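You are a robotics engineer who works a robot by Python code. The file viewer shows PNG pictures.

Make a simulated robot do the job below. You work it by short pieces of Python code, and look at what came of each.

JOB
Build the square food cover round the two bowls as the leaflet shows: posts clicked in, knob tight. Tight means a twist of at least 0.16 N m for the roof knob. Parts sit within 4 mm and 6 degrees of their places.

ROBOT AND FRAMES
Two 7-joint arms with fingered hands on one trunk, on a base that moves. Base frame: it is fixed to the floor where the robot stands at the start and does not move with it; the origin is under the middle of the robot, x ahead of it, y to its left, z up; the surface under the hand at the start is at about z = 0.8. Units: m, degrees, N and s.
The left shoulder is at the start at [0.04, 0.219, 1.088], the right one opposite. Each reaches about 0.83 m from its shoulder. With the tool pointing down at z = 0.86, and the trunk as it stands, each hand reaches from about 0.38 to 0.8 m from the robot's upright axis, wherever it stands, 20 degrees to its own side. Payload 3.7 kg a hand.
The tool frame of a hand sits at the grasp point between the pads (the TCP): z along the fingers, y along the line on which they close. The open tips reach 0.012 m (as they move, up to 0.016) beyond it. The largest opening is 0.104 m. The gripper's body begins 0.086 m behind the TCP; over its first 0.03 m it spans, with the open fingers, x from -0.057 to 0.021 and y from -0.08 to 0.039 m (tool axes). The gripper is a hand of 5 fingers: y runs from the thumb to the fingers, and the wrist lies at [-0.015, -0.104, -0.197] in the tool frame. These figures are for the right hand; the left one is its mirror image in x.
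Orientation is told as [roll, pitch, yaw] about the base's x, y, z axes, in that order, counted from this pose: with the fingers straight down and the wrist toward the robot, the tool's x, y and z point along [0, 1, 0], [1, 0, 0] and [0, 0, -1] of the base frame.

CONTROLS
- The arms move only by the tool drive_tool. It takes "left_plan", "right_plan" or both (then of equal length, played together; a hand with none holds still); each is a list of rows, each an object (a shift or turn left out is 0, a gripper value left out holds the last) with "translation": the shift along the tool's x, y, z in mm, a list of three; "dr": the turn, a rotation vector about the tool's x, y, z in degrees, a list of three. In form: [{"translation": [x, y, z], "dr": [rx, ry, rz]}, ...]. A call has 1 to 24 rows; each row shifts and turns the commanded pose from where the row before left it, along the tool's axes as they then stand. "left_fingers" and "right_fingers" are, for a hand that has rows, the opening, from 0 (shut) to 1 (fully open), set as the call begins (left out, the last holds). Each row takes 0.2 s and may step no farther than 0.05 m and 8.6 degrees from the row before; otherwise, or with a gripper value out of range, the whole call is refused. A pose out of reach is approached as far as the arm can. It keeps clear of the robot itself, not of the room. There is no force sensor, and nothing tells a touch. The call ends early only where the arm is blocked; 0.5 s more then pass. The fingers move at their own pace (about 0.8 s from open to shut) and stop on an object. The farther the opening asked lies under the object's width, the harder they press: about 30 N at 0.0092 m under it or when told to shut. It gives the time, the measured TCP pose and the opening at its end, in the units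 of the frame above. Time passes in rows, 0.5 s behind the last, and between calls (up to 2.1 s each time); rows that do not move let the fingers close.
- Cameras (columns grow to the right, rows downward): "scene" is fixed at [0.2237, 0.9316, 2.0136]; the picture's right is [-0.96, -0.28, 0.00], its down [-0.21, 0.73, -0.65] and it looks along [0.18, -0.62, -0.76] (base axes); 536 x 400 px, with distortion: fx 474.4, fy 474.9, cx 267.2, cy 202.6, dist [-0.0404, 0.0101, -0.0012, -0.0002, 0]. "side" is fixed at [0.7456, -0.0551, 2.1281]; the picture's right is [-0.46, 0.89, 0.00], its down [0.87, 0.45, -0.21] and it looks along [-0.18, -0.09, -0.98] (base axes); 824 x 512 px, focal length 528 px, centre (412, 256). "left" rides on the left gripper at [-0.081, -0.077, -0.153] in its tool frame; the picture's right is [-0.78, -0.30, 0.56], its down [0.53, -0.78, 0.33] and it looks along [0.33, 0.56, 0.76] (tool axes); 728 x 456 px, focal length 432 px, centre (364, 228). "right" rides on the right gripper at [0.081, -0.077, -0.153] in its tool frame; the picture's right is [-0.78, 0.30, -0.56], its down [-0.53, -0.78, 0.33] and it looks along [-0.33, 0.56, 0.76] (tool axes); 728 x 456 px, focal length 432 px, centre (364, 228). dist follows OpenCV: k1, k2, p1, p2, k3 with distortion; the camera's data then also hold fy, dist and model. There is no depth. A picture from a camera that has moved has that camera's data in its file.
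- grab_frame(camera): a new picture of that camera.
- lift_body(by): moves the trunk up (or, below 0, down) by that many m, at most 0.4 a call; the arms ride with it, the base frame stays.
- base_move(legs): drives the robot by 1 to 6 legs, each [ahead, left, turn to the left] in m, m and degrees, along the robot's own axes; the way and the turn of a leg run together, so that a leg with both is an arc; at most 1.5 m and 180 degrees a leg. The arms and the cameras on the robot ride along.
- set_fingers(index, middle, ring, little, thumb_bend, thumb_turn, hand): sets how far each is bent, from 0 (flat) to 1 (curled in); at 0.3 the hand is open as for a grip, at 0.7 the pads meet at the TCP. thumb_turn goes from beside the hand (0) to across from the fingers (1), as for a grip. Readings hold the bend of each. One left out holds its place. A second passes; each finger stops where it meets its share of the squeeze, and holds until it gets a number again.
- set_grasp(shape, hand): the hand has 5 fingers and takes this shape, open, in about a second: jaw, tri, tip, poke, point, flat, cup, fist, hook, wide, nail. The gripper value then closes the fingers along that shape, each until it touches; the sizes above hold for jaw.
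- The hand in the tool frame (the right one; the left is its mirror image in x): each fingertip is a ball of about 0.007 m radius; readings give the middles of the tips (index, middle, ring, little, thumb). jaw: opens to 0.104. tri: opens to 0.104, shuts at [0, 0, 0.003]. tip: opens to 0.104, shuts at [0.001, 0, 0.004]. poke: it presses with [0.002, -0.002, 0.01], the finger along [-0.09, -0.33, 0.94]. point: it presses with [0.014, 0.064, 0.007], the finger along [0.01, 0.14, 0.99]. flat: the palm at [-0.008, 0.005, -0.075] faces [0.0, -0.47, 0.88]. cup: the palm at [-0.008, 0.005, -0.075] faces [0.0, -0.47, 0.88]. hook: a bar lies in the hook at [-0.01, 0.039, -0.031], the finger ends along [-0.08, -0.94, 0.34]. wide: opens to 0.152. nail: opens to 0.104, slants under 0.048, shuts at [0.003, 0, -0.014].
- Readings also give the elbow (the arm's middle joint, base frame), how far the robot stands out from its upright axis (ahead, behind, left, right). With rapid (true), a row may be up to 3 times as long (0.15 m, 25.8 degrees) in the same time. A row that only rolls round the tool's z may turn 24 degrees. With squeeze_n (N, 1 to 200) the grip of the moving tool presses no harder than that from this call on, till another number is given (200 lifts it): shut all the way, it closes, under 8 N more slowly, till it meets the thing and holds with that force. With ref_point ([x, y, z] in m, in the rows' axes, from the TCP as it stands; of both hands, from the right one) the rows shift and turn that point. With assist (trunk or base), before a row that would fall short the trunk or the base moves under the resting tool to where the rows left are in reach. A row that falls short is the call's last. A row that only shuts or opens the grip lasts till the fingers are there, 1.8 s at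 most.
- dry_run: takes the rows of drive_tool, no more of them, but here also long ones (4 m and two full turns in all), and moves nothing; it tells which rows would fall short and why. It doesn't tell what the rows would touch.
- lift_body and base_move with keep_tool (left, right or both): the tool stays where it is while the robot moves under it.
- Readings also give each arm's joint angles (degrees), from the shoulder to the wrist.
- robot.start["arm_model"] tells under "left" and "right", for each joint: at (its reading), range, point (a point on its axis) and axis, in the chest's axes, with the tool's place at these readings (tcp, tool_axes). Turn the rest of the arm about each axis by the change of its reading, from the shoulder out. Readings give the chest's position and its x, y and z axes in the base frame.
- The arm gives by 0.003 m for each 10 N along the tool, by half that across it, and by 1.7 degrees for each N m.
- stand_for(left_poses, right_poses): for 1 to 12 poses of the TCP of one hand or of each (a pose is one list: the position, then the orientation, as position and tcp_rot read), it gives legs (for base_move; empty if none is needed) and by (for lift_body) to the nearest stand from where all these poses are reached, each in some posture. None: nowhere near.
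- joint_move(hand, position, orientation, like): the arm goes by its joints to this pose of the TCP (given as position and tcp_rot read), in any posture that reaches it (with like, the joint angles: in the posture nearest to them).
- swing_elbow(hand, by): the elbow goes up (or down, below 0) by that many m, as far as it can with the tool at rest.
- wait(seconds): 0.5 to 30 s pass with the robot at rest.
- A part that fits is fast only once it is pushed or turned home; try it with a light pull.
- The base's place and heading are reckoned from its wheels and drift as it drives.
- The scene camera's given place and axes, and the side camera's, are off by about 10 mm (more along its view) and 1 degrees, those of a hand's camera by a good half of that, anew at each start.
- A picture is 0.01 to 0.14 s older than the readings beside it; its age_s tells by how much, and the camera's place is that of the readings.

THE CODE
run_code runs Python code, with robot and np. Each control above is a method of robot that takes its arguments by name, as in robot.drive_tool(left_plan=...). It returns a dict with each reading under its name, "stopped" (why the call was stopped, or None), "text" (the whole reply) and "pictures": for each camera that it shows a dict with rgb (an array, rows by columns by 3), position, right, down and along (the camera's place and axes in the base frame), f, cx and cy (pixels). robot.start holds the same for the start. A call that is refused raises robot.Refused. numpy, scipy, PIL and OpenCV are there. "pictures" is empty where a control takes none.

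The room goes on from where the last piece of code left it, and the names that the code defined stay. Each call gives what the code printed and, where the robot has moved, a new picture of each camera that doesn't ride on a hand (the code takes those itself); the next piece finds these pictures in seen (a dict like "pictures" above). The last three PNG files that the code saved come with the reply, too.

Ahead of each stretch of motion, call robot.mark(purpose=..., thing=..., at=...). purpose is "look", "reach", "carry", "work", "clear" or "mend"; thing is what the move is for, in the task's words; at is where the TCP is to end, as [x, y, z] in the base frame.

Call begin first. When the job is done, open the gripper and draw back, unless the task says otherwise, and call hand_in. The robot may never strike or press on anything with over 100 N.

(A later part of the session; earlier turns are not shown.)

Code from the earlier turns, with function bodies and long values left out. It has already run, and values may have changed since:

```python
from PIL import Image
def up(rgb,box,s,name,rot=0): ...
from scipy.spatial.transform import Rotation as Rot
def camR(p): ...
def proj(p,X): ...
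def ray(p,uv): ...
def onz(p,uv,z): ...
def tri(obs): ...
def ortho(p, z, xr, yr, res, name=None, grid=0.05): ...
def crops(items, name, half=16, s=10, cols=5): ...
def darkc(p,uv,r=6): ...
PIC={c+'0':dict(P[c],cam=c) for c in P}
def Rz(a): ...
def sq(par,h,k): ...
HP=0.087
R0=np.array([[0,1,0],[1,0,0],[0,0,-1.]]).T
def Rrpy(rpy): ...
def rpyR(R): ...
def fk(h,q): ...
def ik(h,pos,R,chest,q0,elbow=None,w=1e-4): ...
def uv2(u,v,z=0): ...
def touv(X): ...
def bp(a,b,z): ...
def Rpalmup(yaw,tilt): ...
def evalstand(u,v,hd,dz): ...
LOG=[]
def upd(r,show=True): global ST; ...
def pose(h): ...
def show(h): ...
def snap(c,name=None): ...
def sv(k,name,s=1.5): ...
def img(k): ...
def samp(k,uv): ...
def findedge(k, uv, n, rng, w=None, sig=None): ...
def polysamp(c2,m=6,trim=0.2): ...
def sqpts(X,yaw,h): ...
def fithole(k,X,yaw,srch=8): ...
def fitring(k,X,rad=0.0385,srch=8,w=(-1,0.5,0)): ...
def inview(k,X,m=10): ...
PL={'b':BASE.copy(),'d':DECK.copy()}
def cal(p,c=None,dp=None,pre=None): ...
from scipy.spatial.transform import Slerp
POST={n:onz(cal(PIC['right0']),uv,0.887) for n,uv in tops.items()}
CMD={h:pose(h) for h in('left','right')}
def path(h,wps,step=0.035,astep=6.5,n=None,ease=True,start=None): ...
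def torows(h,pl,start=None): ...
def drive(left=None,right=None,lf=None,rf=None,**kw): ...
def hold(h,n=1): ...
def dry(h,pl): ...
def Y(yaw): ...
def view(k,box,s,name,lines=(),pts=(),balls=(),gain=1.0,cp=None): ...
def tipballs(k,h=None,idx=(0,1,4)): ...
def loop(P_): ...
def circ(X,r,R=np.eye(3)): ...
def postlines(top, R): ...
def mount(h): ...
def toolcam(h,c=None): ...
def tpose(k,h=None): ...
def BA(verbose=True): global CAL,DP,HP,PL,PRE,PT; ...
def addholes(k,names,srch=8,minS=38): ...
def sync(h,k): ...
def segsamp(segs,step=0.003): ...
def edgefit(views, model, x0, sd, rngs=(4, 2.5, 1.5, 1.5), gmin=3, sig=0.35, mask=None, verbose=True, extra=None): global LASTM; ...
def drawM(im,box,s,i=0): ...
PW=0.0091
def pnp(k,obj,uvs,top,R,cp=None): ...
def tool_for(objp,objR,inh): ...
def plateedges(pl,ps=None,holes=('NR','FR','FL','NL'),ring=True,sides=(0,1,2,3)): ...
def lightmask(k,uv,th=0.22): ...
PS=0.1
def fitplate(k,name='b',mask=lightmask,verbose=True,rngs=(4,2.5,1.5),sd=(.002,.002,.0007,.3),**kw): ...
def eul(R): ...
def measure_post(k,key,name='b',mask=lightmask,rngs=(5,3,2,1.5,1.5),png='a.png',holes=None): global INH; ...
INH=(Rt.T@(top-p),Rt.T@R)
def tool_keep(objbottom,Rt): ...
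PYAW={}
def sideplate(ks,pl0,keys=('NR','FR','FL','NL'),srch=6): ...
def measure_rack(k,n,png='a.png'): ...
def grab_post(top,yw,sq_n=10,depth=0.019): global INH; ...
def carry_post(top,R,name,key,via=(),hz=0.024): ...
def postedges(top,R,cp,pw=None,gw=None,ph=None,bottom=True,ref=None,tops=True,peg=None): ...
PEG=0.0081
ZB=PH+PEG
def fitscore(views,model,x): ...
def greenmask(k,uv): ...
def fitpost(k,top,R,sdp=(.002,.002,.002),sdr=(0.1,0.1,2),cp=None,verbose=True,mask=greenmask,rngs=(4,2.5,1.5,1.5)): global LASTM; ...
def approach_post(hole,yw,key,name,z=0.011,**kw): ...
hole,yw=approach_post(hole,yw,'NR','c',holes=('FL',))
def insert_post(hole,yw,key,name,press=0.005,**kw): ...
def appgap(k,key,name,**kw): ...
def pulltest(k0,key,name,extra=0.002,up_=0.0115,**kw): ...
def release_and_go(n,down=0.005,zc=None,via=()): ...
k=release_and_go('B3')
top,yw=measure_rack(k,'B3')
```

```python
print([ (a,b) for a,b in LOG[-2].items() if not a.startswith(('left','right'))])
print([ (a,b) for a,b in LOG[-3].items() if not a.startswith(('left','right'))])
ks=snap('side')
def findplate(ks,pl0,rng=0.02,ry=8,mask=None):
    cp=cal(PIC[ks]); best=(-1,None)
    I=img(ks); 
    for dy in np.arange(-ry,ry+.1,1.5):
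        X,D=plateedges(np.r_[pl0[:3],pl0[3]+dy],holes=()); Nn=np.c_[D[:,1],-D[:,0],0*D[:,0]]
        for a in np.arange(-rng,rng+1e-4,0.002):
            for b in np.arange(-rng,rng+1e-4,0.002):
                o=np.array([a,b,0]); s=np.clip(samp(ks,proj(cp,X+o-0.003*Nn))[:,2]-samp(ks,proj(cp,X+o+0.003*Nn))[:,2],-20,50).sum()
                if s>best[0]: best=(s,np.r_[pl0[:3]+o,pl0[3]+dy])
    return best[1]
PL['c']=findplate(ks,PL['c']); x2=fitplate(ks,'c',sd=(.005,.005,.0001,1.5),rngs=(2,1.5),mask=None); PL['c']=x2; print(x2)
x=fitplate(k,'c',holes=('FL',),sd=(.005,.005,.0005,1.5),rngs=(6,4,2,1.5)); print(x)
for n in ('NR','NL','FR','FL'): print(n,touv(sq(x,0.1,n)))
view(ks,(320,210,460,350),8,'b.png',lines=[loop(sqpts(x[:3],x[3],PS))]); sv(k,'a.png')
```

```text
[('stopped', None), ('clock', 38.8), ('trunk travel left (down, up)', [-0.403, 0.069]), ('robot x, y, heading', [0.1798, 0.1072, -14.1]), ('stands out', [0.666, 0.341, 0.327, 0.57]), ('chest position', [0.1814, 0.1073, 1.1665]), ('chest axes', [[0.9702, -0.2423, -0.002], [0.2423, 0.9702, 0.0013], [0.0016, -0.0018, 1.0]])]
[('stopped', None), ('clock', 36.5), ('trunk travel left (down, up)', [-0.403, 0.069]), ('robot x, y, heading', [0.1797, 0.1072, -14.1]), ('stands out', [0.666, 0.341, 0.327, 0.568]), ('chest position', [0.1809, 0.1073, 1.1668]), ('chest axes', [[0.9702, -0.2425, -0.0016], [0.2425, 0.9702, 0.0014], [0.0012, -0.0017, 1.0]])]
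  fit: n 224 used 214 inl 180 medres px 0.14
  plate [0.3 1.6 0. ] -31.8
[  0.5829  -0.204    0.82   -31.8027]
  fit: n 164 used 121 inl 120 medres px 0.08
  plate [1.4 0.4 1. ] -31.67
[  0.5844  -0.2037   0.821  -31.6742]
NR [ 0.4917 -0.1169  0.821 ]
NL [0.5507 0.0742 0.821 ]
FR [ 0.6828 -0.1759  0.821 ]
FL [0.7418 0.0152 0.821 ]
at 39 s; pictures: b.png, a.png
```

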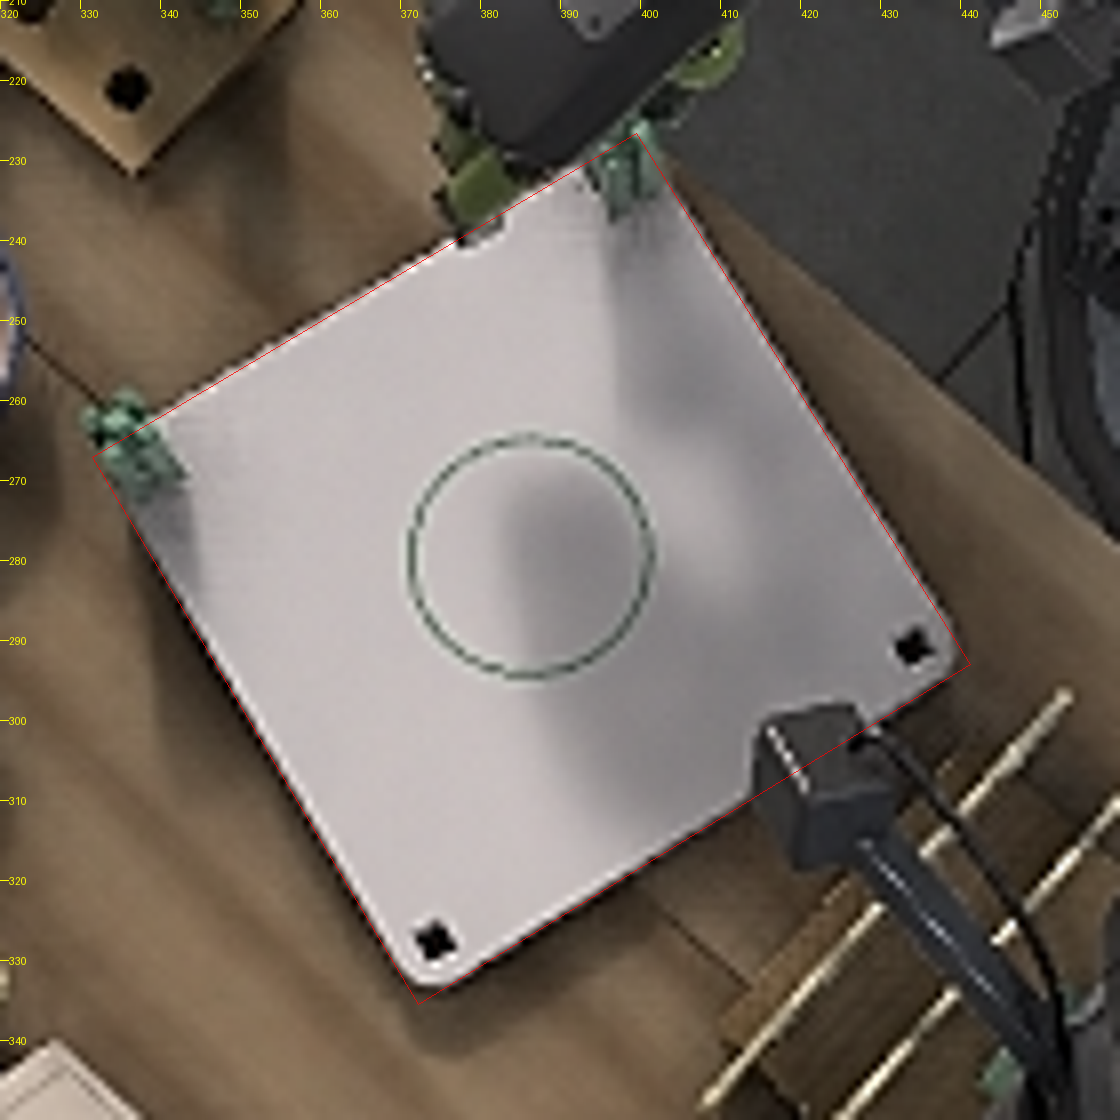

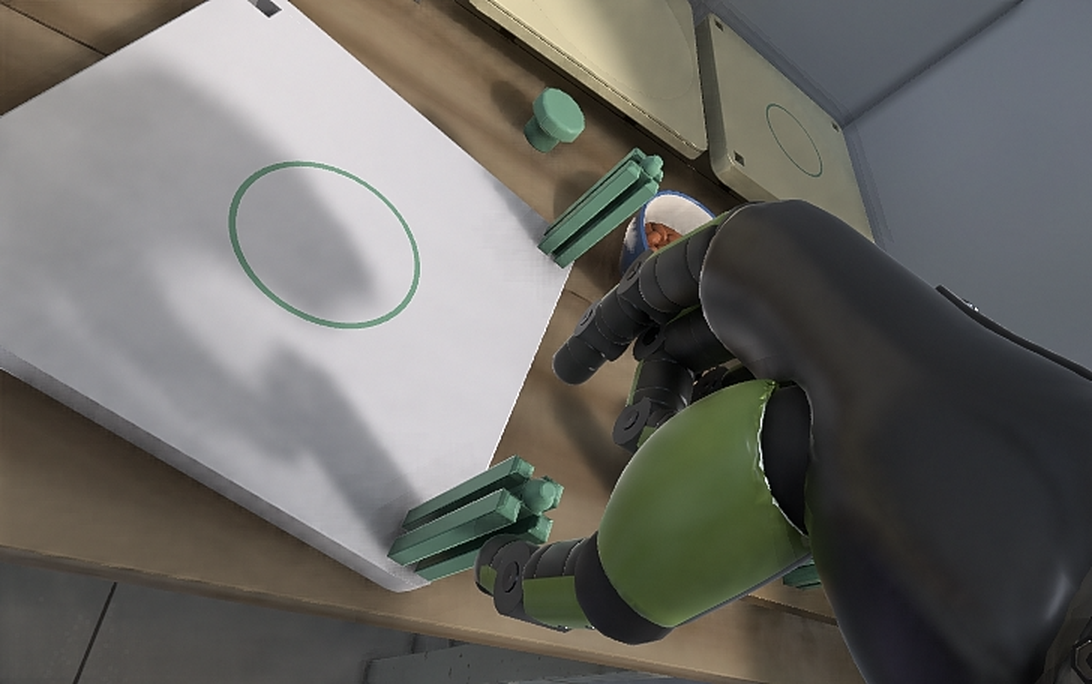

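```python
_drive=drive
def drive(left=None,right=None,check=True,**kw):
    if check:
        pls={h:list(pl) for h,pl in(('left',left),('right',right)) if pl is not None}; n=max(len(v) for v in pls.values())
        d=robot.dry_run(**{h+'_plan':torows(h,pl+[pl[-1]]*(n-len(pl))) for h,pl in pls.items()})
        if 'every row is in reach' not in d['text']: print('DRY',d['text']); raise RuntimeError('not in reach')
    r=_drive(left=left,right=right,**kw)
    for h,pl in(('left',left),('right',right)):
        if pl is not None and np.linalg.norm(pose(h)[0]-CMD[h][0])>0.012: print(r['text']); CMD[h]=pose(h); raise RuntimeError('fell short')
    return r
sync('right',k); p,R=CMD['right']; d=Rz(-27.7)@np.array([1,0,0.])
robot.mark(purpose='mend',thing='base plate',at=list(p+0.027*d))
pl=[(p+s*d-[0,0,0.002],R) for s in (0.004,0.010,0.017,0.023,0.027)]
drive(right=pl); show('right')
k=snap('right'); ks=snap('side')
PL['c']=findplate(ks,PL['c']+[0.008,0,0,5],0.016); x2=fitplate(ks,'c',sd=(.005,.005,.0001,1.5),rngs=(2,1.5),mask=None); PL['c']=x2; print(x2)
x=fitplate(k,'c',holes=('FL',),sd=(.005,.005,.0005,1.5),rngs=(6,4,2,1.5)); print(x)
for n in ('NR','NL','FR','FL'): print(n,touv(sq(x,0.1,n)))
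sv(k,'a.png')
```

```text
right 5 rows; meas-cmd mm [-0.6  0.2  0. ] deg [0.05 0.21 0.1 ] gap 0.0542 elbow [ 0.254 -0.337  1.013]
right t 40.3 pos [ 0.5012 -0.2524  0.889 ] uv [ 0.5484 -0.1189  0.889 ] rpy [-0.3, -6.1, -27.6] gap 0.0542 
   q [17.5, 60.1, -31.5, 138.7, 22.0, -88.4, 66.9] elbow uv [ 0.2541 -0.3373  1.0128] chest z 1.1665
   bend [0.49, 0.93, 0.95, 0.96, 0.5, 1.0] tips [[0.4, 33.3, 4.1], [-9.8, -3.3, -48.6], [-25.2, -8.0, -55.5], [-36.3, -7.8, -62.2], [-1.1, -36.2, 2.0]]
  fit: n 224 used 213 inl 170 medres px 0.24
  plate [-1.5 -0.  -0. ] -29.66
[  0.5875  -0.2061   0.82   -29.6611]
  fit: n 164 used 124 inl 123 medres px 0.05
  plate [ 0.5 -0.6 -1.1] -29.36
[  0.588   -0.2067   0.8189 -29.3634]
NR [ 0.4987 -0.1239  0.8189]
NL [0.55   0.0694 0.8189]
FR [ 0.692  -0.1752  0.8189]
FL [0.7433 0.0181 0.8189]
at 40 s; pictures: scene, side, a.png
```

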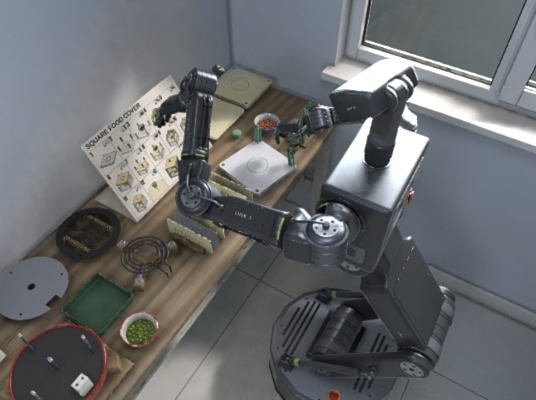

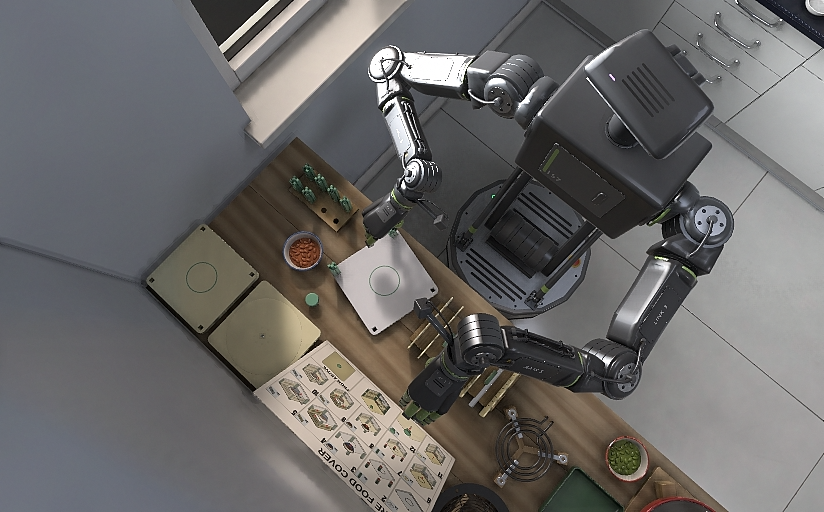

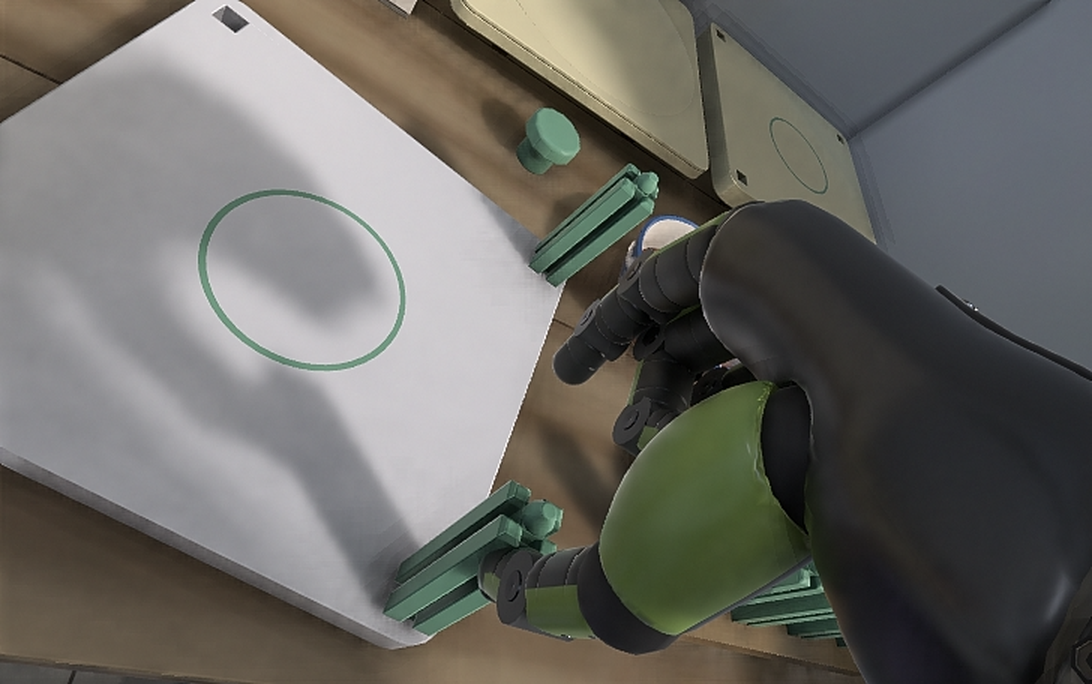

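```python
kpush=k; PL['c']=np.array([0.588,-0.2064,0.82,-29.45])
def thumb_in_post(k,x,key):
    hole=sq(x,HP,key); top,R,cv=fitpost(k,hole+[0,0,ZB],Rz(x[3]),sdp=(.002,.002,.001),sdr=(.3,.3,2)); print((top+R@[0,0,-ZB]-hole)*1000,eul(R))
    for X,_ in tipballs(k,idx=(0,4)): print('tip in post',(R.T@(X-top)*1000).round(1))
    return top,R
top,R=thumb_in_post(k,x,'NR')
box=(240,300,400,440); im=view(k,box,8,'a.png',lines=postlines(top,R),balls=tipballs(k,idx=(0,4)),gain=1.3)
kprev=[kk for kk in PIC if PIC[kk]['cam']=='right'][-2]
top,R=thumb_in_post(kprev,np.array([0.5844,-0.2037,0.821,-31.67]),'NR')
```

```text
post scores [35] [0.0001 0.0005 0.0006 0.1977 0.1104 0.4514]
[ 1.234  -0.9506  0.2791] [  0.91  -1.12 -27.19]
tip in post [ 67.2   4.7 -10.8]
tip in post [ -2.2   3.7 -14.7]
  post scores [123] [0.0001 0.0003 0.0004 0.1004 0.0584 0.1975]
[-0.0644 -0.2098  0.3596] [ -0.02  -0.03 -31.43]
tip in post [48.7  2.7 -7.2]
tip in post [-18.4  -1.3 -13. ]
at 40 s; pictures: a.png
```

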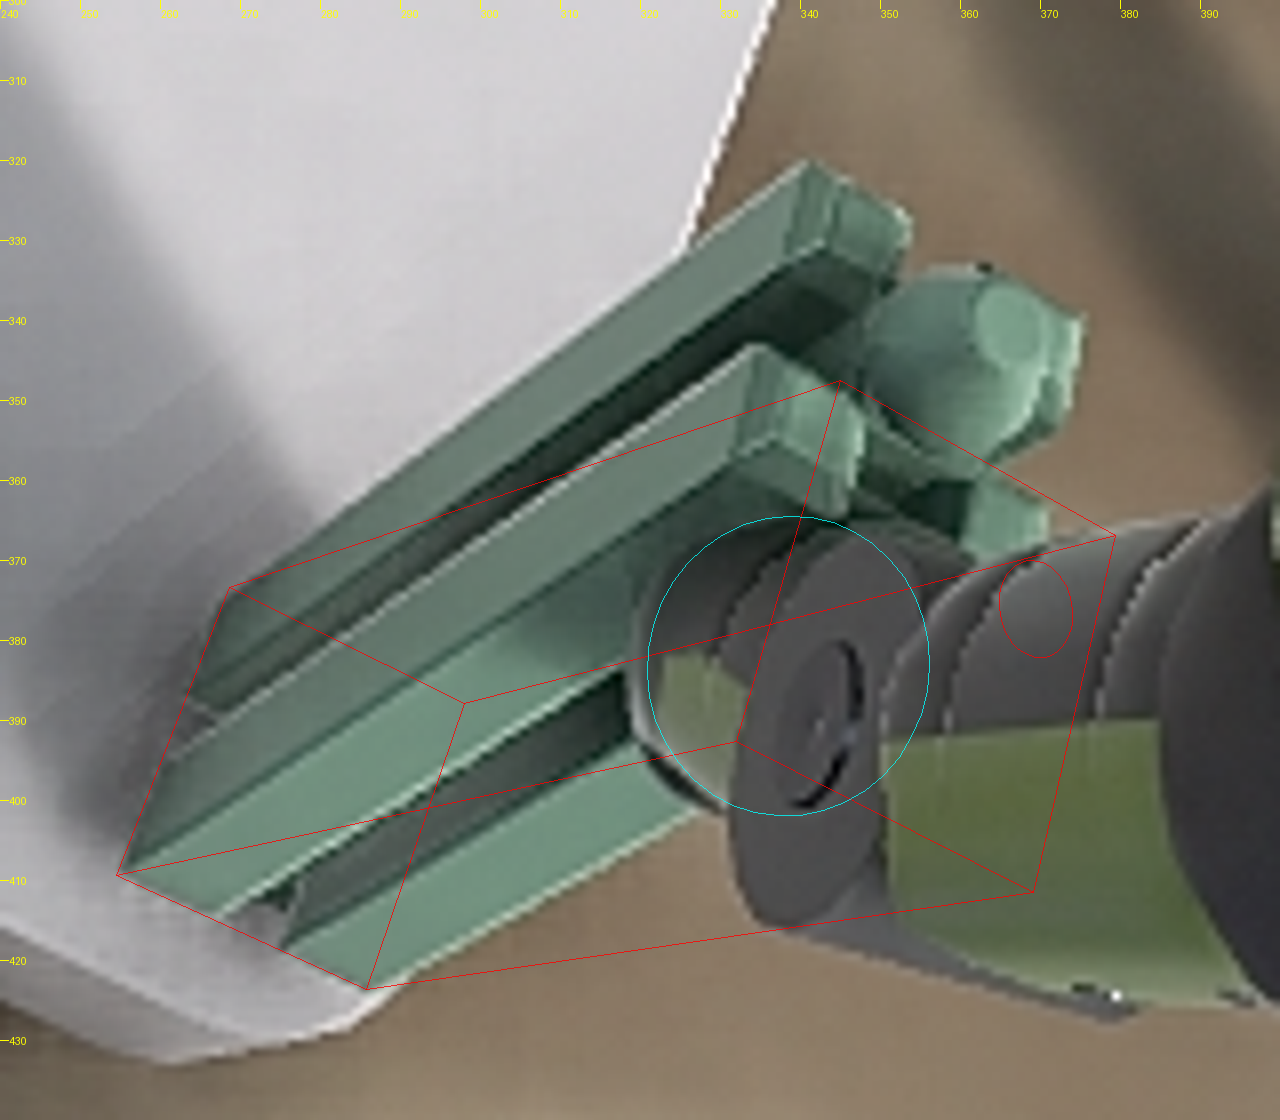

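```python
sync('right',kpush); p,R=CMD['right']
drive(right=[(p-s*d,R) for s in (0.006,0.012,0.018,0.022)]); show('right')
k=snap('right')
x=fitplate(k,'c',holes=('FL',),sd=(.005,.005,.0005,1.5),rngs=(6,4,2,1.5)); print(x)
top,R=thumb_in_post(k,x,'NR')
box=(220,280,400,440); im=view(k,box,7,'a.png',lines=postlines(top,R),balls=tipballs(k,idx=(0,4)),gain=1.3)
```

```text
right 4 rows; meas-cmd mm [0.5 0.5 3.6] deg [-0.04 -0.2   0.05] gap 0.0517 elbow [ 0.25  -0.342  1.015]
right t 41.8 pos [ 0.4823 -0.2417  0.8903] uv [ 0.5275 -0.1132  0.8903] rpy [-0.3, -6.3, -27.6] gap 0.0517 
   q [14.8, 61.5, -31.3, 142.9, 20.4, -89.8, 69.4] elbow uv [ 0.2498 -0.3423  1.0148] chest z 1.1665
   bend [0.49, 0.93, 0.95, 0.96, 0.5, 1.0] tips [[0.4, 33.3, 4.1], [-9.8, -3.3, -48.6], [-25.2, -8.0, -55.5], [-36.3, -7.8, -62.2], [0.2, -33.9, 2.7]]
  fit: n 164 used 115 inl 113 medres px 0.05
  plate [ 1.  -0.9 -0.5] -28.95
[  0.589   -0.2073   0.8195 -28.9529]
  post scores [38] [0.0002 0.0005 0.0007 0.1725 0.1428 0.4995]
[-1.2792  0.8649  1.2336] [ -0.96   1.02 -27.88]
tip in post [45.6  3.8 -8.1]
tip in post [-21.2   3.5 -15.3]
at 42 s; pictures: scene, side, a.png
```

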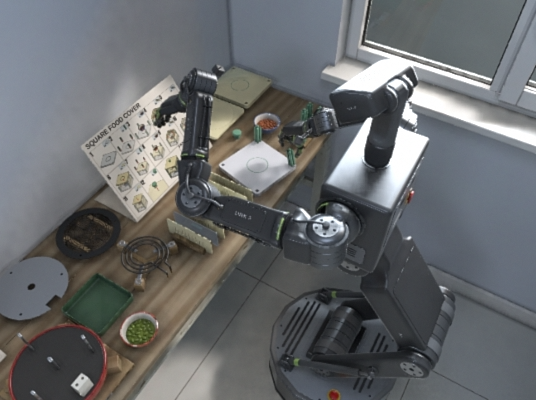

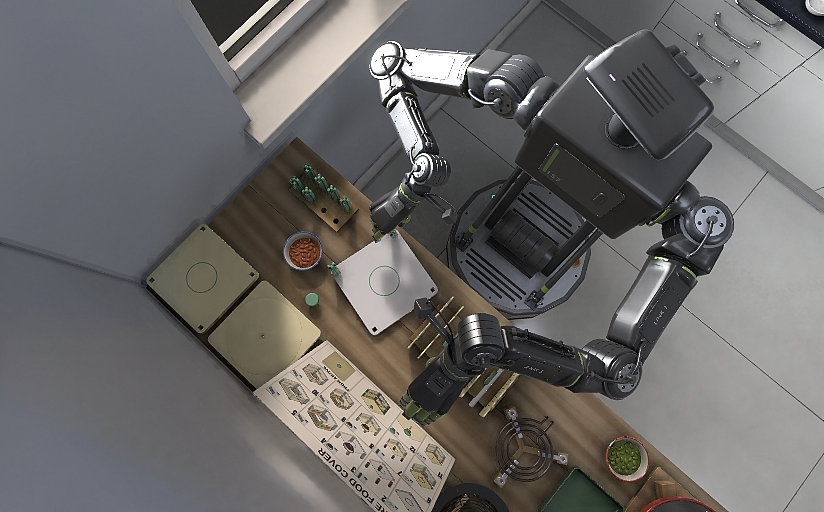

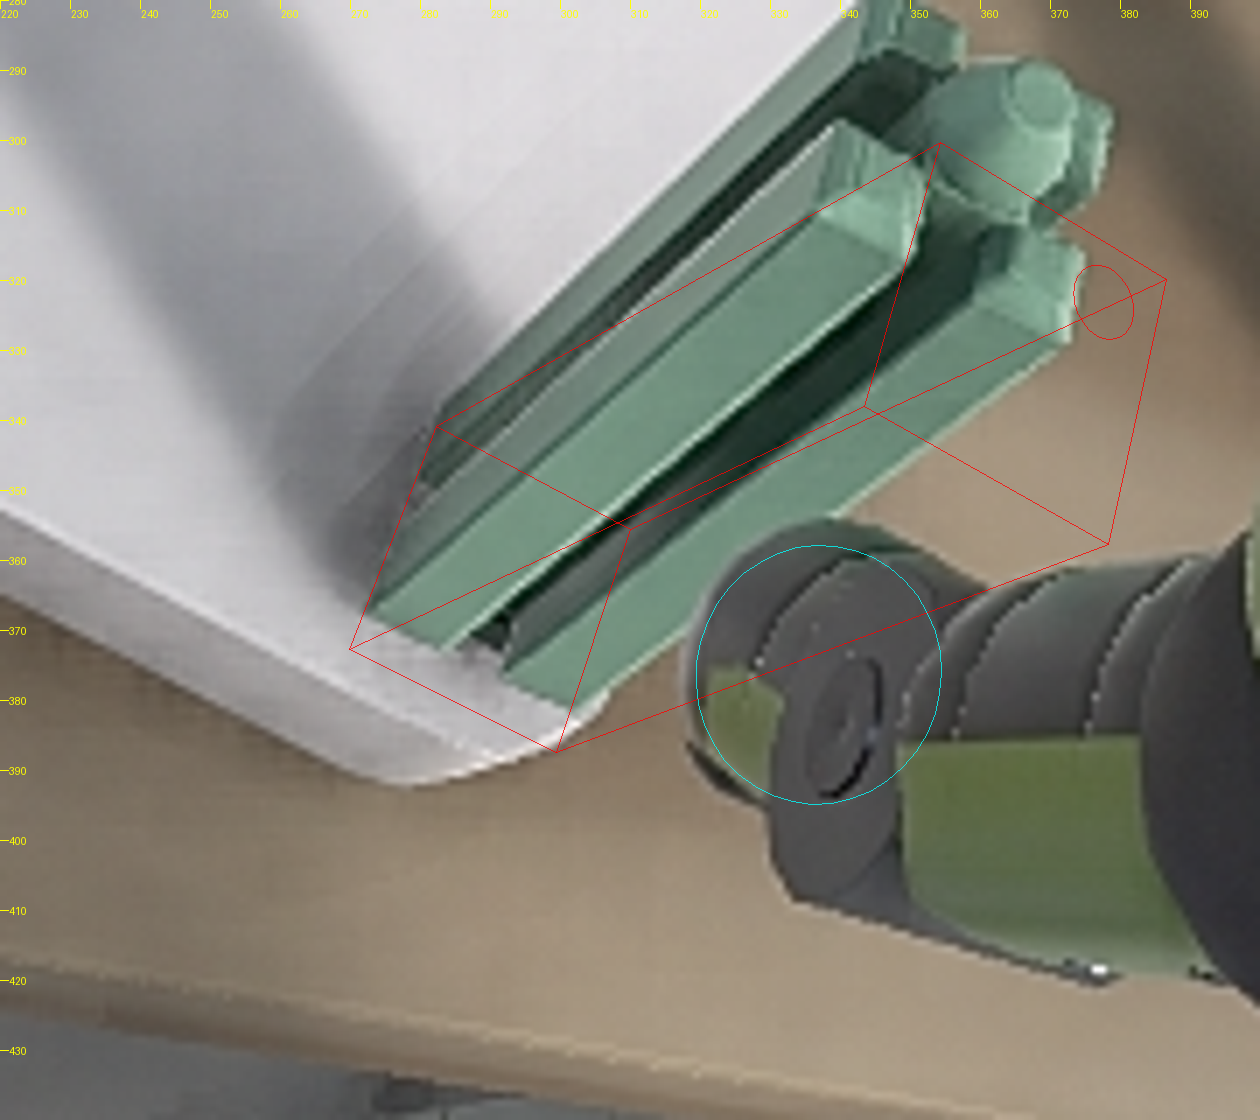

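```python
ktilt=k; PL['c']=np.array([0.5888,-0.207,0.82,-29.0]); zt,zb=-PEG,-ZB
top,R=pnp(k,[(0,0,0),(-PW,PW,zt),(-PW,-PW,zt),(-PW,PW,zb),(-PW,-PW,zb),(PW,PW,zb)],[(368.3,293.5),(337.3,310.3),(371,329.5),(272,367.3),(301.5,381.5),(283,338.5)],top,R)
top,R,cv=fitpost(k,top,R,sdp=(.002,.002,.002),sdr=(2,2,3)); hole=sq(x,HP,'NR')
print(Rz(29)@(top+R@[0,0,-ZB]-hole)*1000,eul(Rz(29)@R))
box=(250,265,400,400); im=view(k,box,8,None,lines=postlines(top,R),gain=1.3); drawM(im,box,8).save('a.png')
TILT=(top,R)
t2,R2=thumb_in_post(k,x,'FR'); sv(k,'b.png')
```

```text
pnp res [ 0.1  0.9 -0.9 -0.4  1.  -0.3 -0.3  0.1  0.4  0.5 -0.1 -0.6]
  post scores [117, 119, 104, 99, 93] [0.0002 0.0004 0.0005 0.1392 0.0959 0.2202]
[-0.1703  1.0476  4.3123] [-7.04  6.23 -0.83]
  post scores [105] [0.0006 0.0006 0.0005 0.1864 0.1759 0.2908]
[ 1.6898 -3.0639 -2.0541] [  0.07   0.2  -35.22]
tip in post [-131.9   -6.5   -6.1]
tip in post [-198.2  -15.4  -12.4]
at 42 s; pictures: a.png, b.png
```

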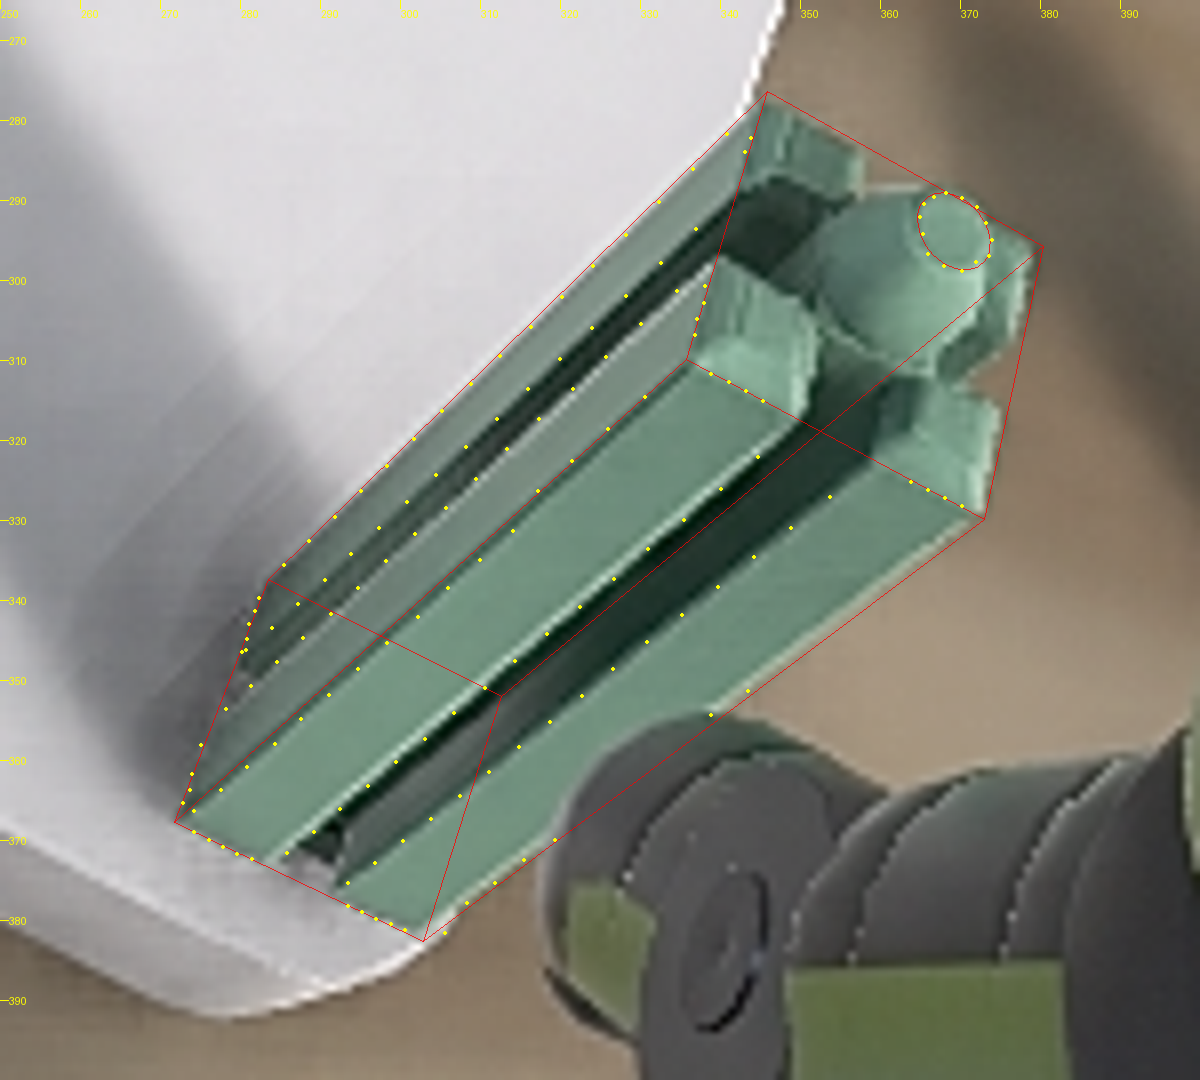

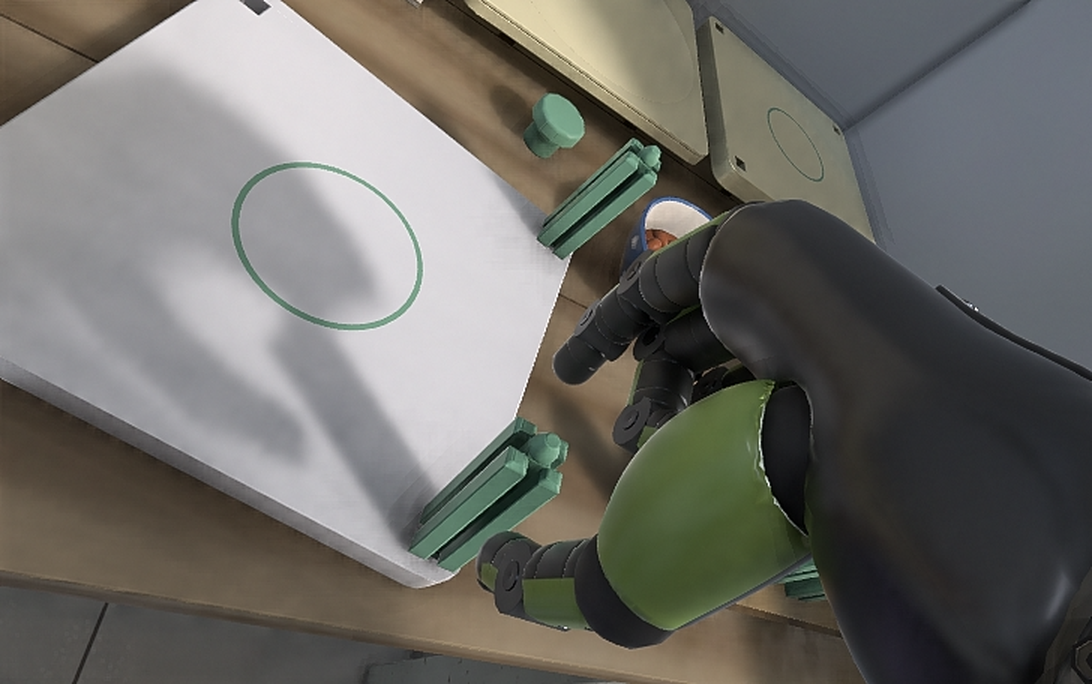

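```python
top,R=TILT; sync('right',ktilt)
Rt=R@R0; tg=top-0.020*R[:,2]-Rt@np.array([0.0003,0,0]); print(rpyR(Rt),tg-CMD['right'][0])
robot.mark(purpose='mend',thing='post',at=list(tg))
drive(right=path('right',[(tg,Rt)],n=5),rf=0.36)
k=snap('right'); p,Rt=tpose(k)
top2,R2,cv=fitpost(k,top,R,sdp=(.002,.002,.001),sdr=(1,1,2)); o=Rt.T@(top2-0.023*R2[:,2]-p); print('  post grip point in tool',(o*1000).round(1),eul(R2),eul(R))
CMD['right']=(p,Rt); d=np.array([o[0]-0.0003,o[1],0])
drive(right=[(p+Rt@d,Rt)]*3,rf=0.09,squeeze_n=10); show('right')
k=snap('right'); p,Rt=tpose(k)
top3,R3,cv=fitpost(k,top2,R2,sdp=(.002,.002,.001),sdr=(2,2,4),rngs=(6,4,2.5,1.5,1.5)); INH=(Rt.T@(top3-p),Rt.T@R3); print('  held: post in tool',(INH[0]*1000).round(1),eul(R3))
box=(260,210,440,390); im=view(k,box,6,None,lines=postlines(top3,R3),balls=tipballs(k,idx=(0,4)),gain=1.4); drawM(im,box,6).save('a.png')
hole,yw=measure_post(k,'NR','c',png=None,holes=('FL',))
```

```text
[ -7.0389   6.2347 -29.8298] [-0.0036  0.0051 -0.0091]
right 5 rows; meas-cmd mm [-2.1  0.2  0.5] deg [-0.02  0.09 -0.26] gap 0.0371 elbow [ 0.292 -0.31   0.99 ]
  post scores [38, 38, 36, 39, 40] [0.0001 0.0007 0.0008 0.2638 0.0993 0.3757]
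  post grip point in tool [-0.   1.3  0.3] [ -4.49   8.06 -32.76] [ -7.04   6.23 -29.83]
right 3 rows; meas-cmd mm [ 0.8 -0.5 -0.2] deg [0.04 0.04 0.06] gap 0.0161 elbow [ 0.292 -0.31   0.99 ]
right t 44.3 pos [ 0.4795 -0.2381  0.879 ] uv [ 0.5238 -0.1105  0.879 ] rpy [-7.1, 6.3, -30.1] gap 0.0161 
   q [26.1, 52.5, -35.2, 135.8, 30.4, -106.3, 63.1] elbow uv [ 0.292  -0.3096  0.9899] chest z 1.1657
   bend [0.64, 0.95, 0.96, 0.98, 0.64, 1.0] tips [[-0.5, 14.1, 3.5], [-9.2, -2.6, -49.6], [-24.4, -7.2, -56.7], [-35.6, -8.0, -64.1], [0.0, -13.8, 3.6]]
  post scores [100, 101, 96, 94, 77] [0.0001 0.0004 0.0005 0.155  0.0631 0.2783]
  held: post in tool [ -8.4   0.9 -18.5] [ -0.14   6.31 -28.91]
  post scores [84, 101, 92, 97, 84] [0.0001 0.0005 0.0005 0.171  0.0656 0.2731]
  in-hand bottom [ 0.3  1.  58.1] change [-0.2  0.2  0.7] rot change [ 0.1  0.1 -0.1]
  fit: n 164 used 73 inl 73 medres px 0.05
  plate [ 0.5  2.  -0.7] -28.95
  bottom-hole mm [ 0.29 -0.52  1.61] tilt/yaw [0.01 6.44 0.1 ]
at 44 s; pictures: scene, side, a.png
```

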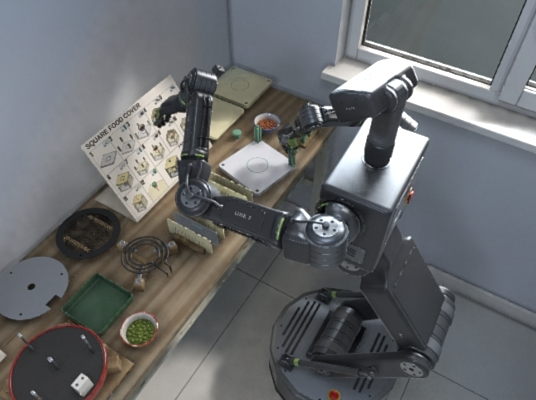

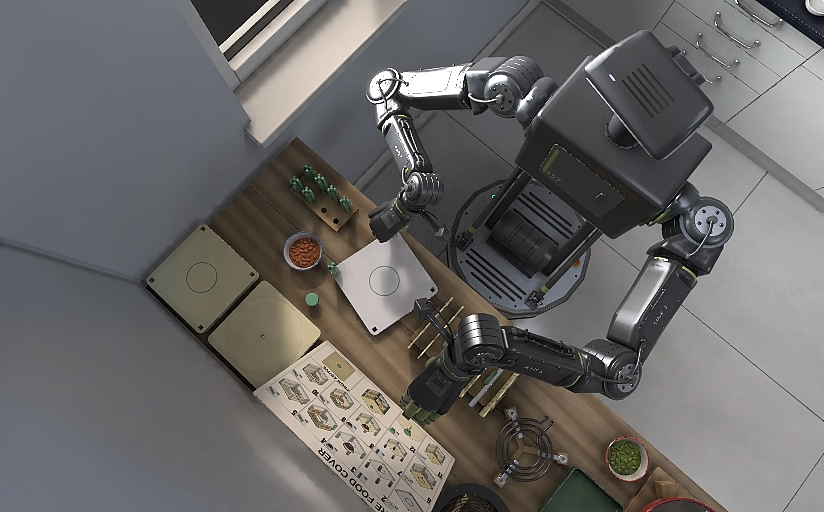

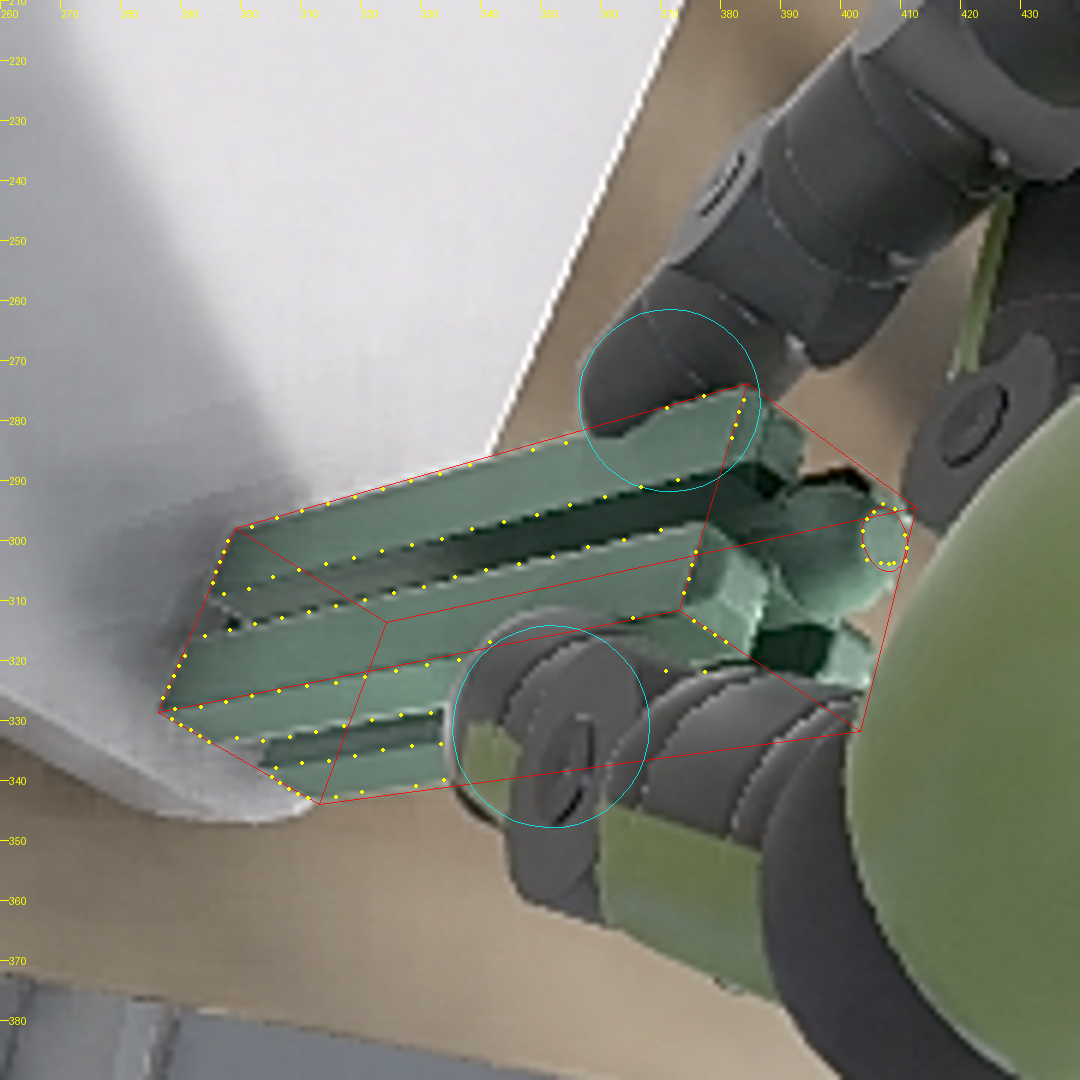

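```python
pl=path('right',[tool_for(hole+[0,0,ZB+0.0008],Rz(yw),INH)],n=3); drive(right=pl)
k=snap('right'); hole,yw=measure_post(k,'NR','c',png=None,holes=('FL',))
drive(right=[tool_for(hole+[0,0,ZB+z],Rz(yw),INH) for z in (0,-0.002,-0.004,-0.006)]); c0=CMD['right']
k=snap('right'); print('  lag',((tpose(k)[0]-c0[0])*1000).round(1)); r=measure_post(k,'NR','c',holes=('FL',)); CMD['right']=c0; show('right')
```

```text
right 3 rows; meas-cmd mm [-0.4 -2.4 -0.4] deg [-0.19  0.25  0.13] gap 0.0137 elbow [ 0.282 -0.313  0.991]
  post scores [84, 105, 105, 97, 92] [0.0001 0.0005 0.0005 0.1589 0.0615 0.2548]
  in-hand bottom [ 0.8  0.6 57.8] change [ 0.5 -0.4 -0.3] rot change [0.2 0.3 0.5]
  fit: n 164 used 77 inl 76 medres px 0.06
  plate [-0.   0.9  0.3] -28.87
  bottom-hole mm [-0.34  0.06  1.81] tilt/yaw [ 0.11  0.31 -0.41]
right 4 rows; meas-cmd mm [ 0.5 -0.2  3.8] deg [ 0.01 -0.26  0.15] gap 0.014 elbow [ 0.278 -0.317  0.991]
  lag [1.1 0.2 4.8]
  post scores [91, 100, 100, 86, 87] [0.0001 0.0005 0.0005 0.1709 0.0671 0.2569]
  in-hand bottom [-0.6  0.3 56.4] change [-1.4 -0.4 -1.3] rot change [ 0.4 -0.2 -0.3]
  fit: n 164 used 79 inl 77 medres px 0.09
  plate [0.3 0.8 0.9] -28.76
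  bottom-hole mm [ 0.11 -0.54 -0.36] tilt/yaw [-0.25  0.11  0.36]
right t 46.8 pos [ 0.4735 -0.2344  0.8755] uv [ 0.5171 -0.1084  0.8755] rpy [-7.0, -0.6, -29.5] gap 0.014 
   q [22.0, 54.2, -37.8, 140.3, 20.6, -103.2, 66.0] elbow uv [ 0.2784 -0.3171  0.9912] chest z 1.1658
   bend [0.64, 1.0, 1.0, 1.0, 0.65, 1.0] tips [[-0.5, 14.1, 3.5], [-9.2, -2.0, -59.0], [-24.9, -4.6, -66.1], [-37.6, -6.3, -70.2], [0.0, -13.8, 3.6]]
at 47 s; pictures: scene, side, a.png
```

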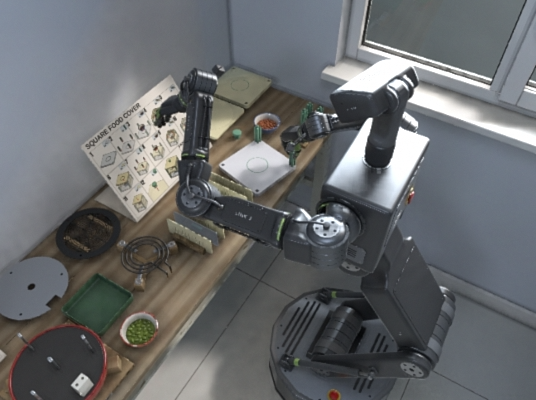

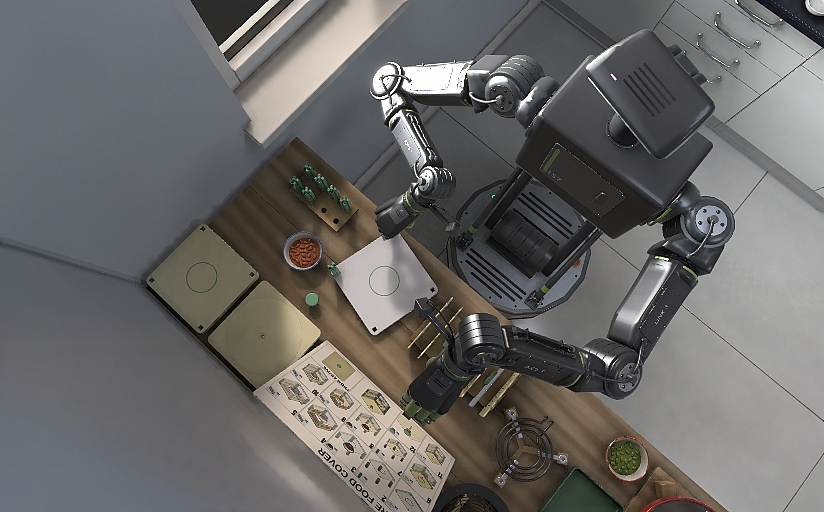

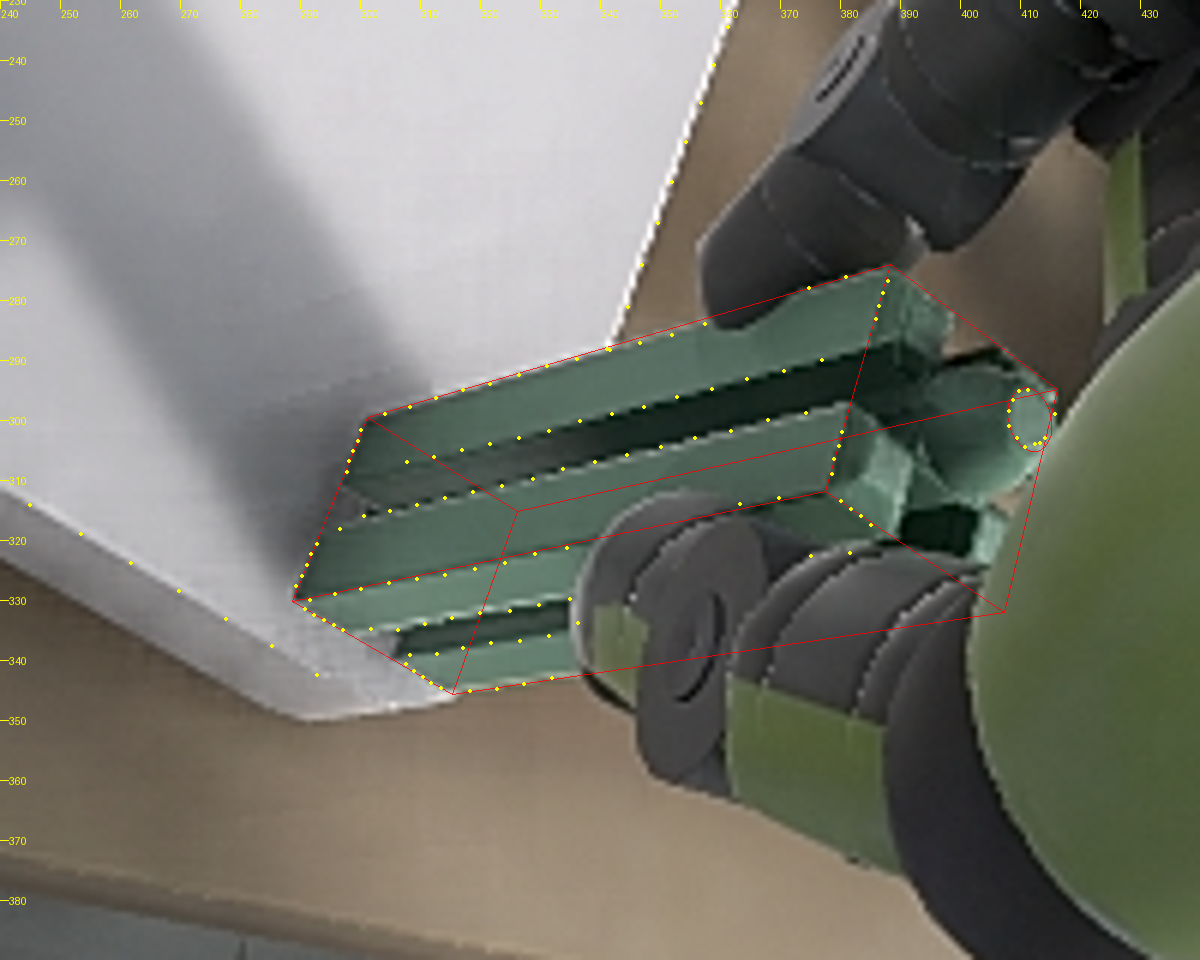

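```python
kk=pulltest(k,'NR','c',extra=0,up_=0.0105,holes=('FL',)); show('right')
```

```text
right 3 rows; meas-cmd mm [-0.2  0.9 -2.4] deg [ 0.11 -0.08  0.05] gap 0.0132 elbow [ 0.282 -0.313  0.99 ]
  hand rose mm [0.4 0.3 3.4] lag [ 1.6  0.5 -2.3]
  apparent gap, side, post z, plate shift: before (0.44, 0.03, 820.6, array([0.3, 0.8])) after (0.93, -0.22, 822.2, array([1.1, 0.4]))
right t 47.7 pos [ 0.4728 -0.2333  0.8798] uv [ 0.5162 -0.1075  0.8798] rpy [-7.0, -0.4, -29.6] gap 0.0132 
   q [22.7, 54.0, -37.4, 140.7, 21.5, -104.4, 65.7] elbow uv [ 0.2823 -0.3126  0.9902] chest z 1.1668
   bend [0.64, 1.0, 1.0, 1.0, 0.66, 1.0] tips [[-0.5, 14.1, 3.5], [-9.2, -2.0, -59.0], [-24.9, -4.6, -66.1], [-37.6, -6.3, -70.2], [0.0, -13.8, 3.6]]
at 48 s; pictures: scene, side, b.png
```

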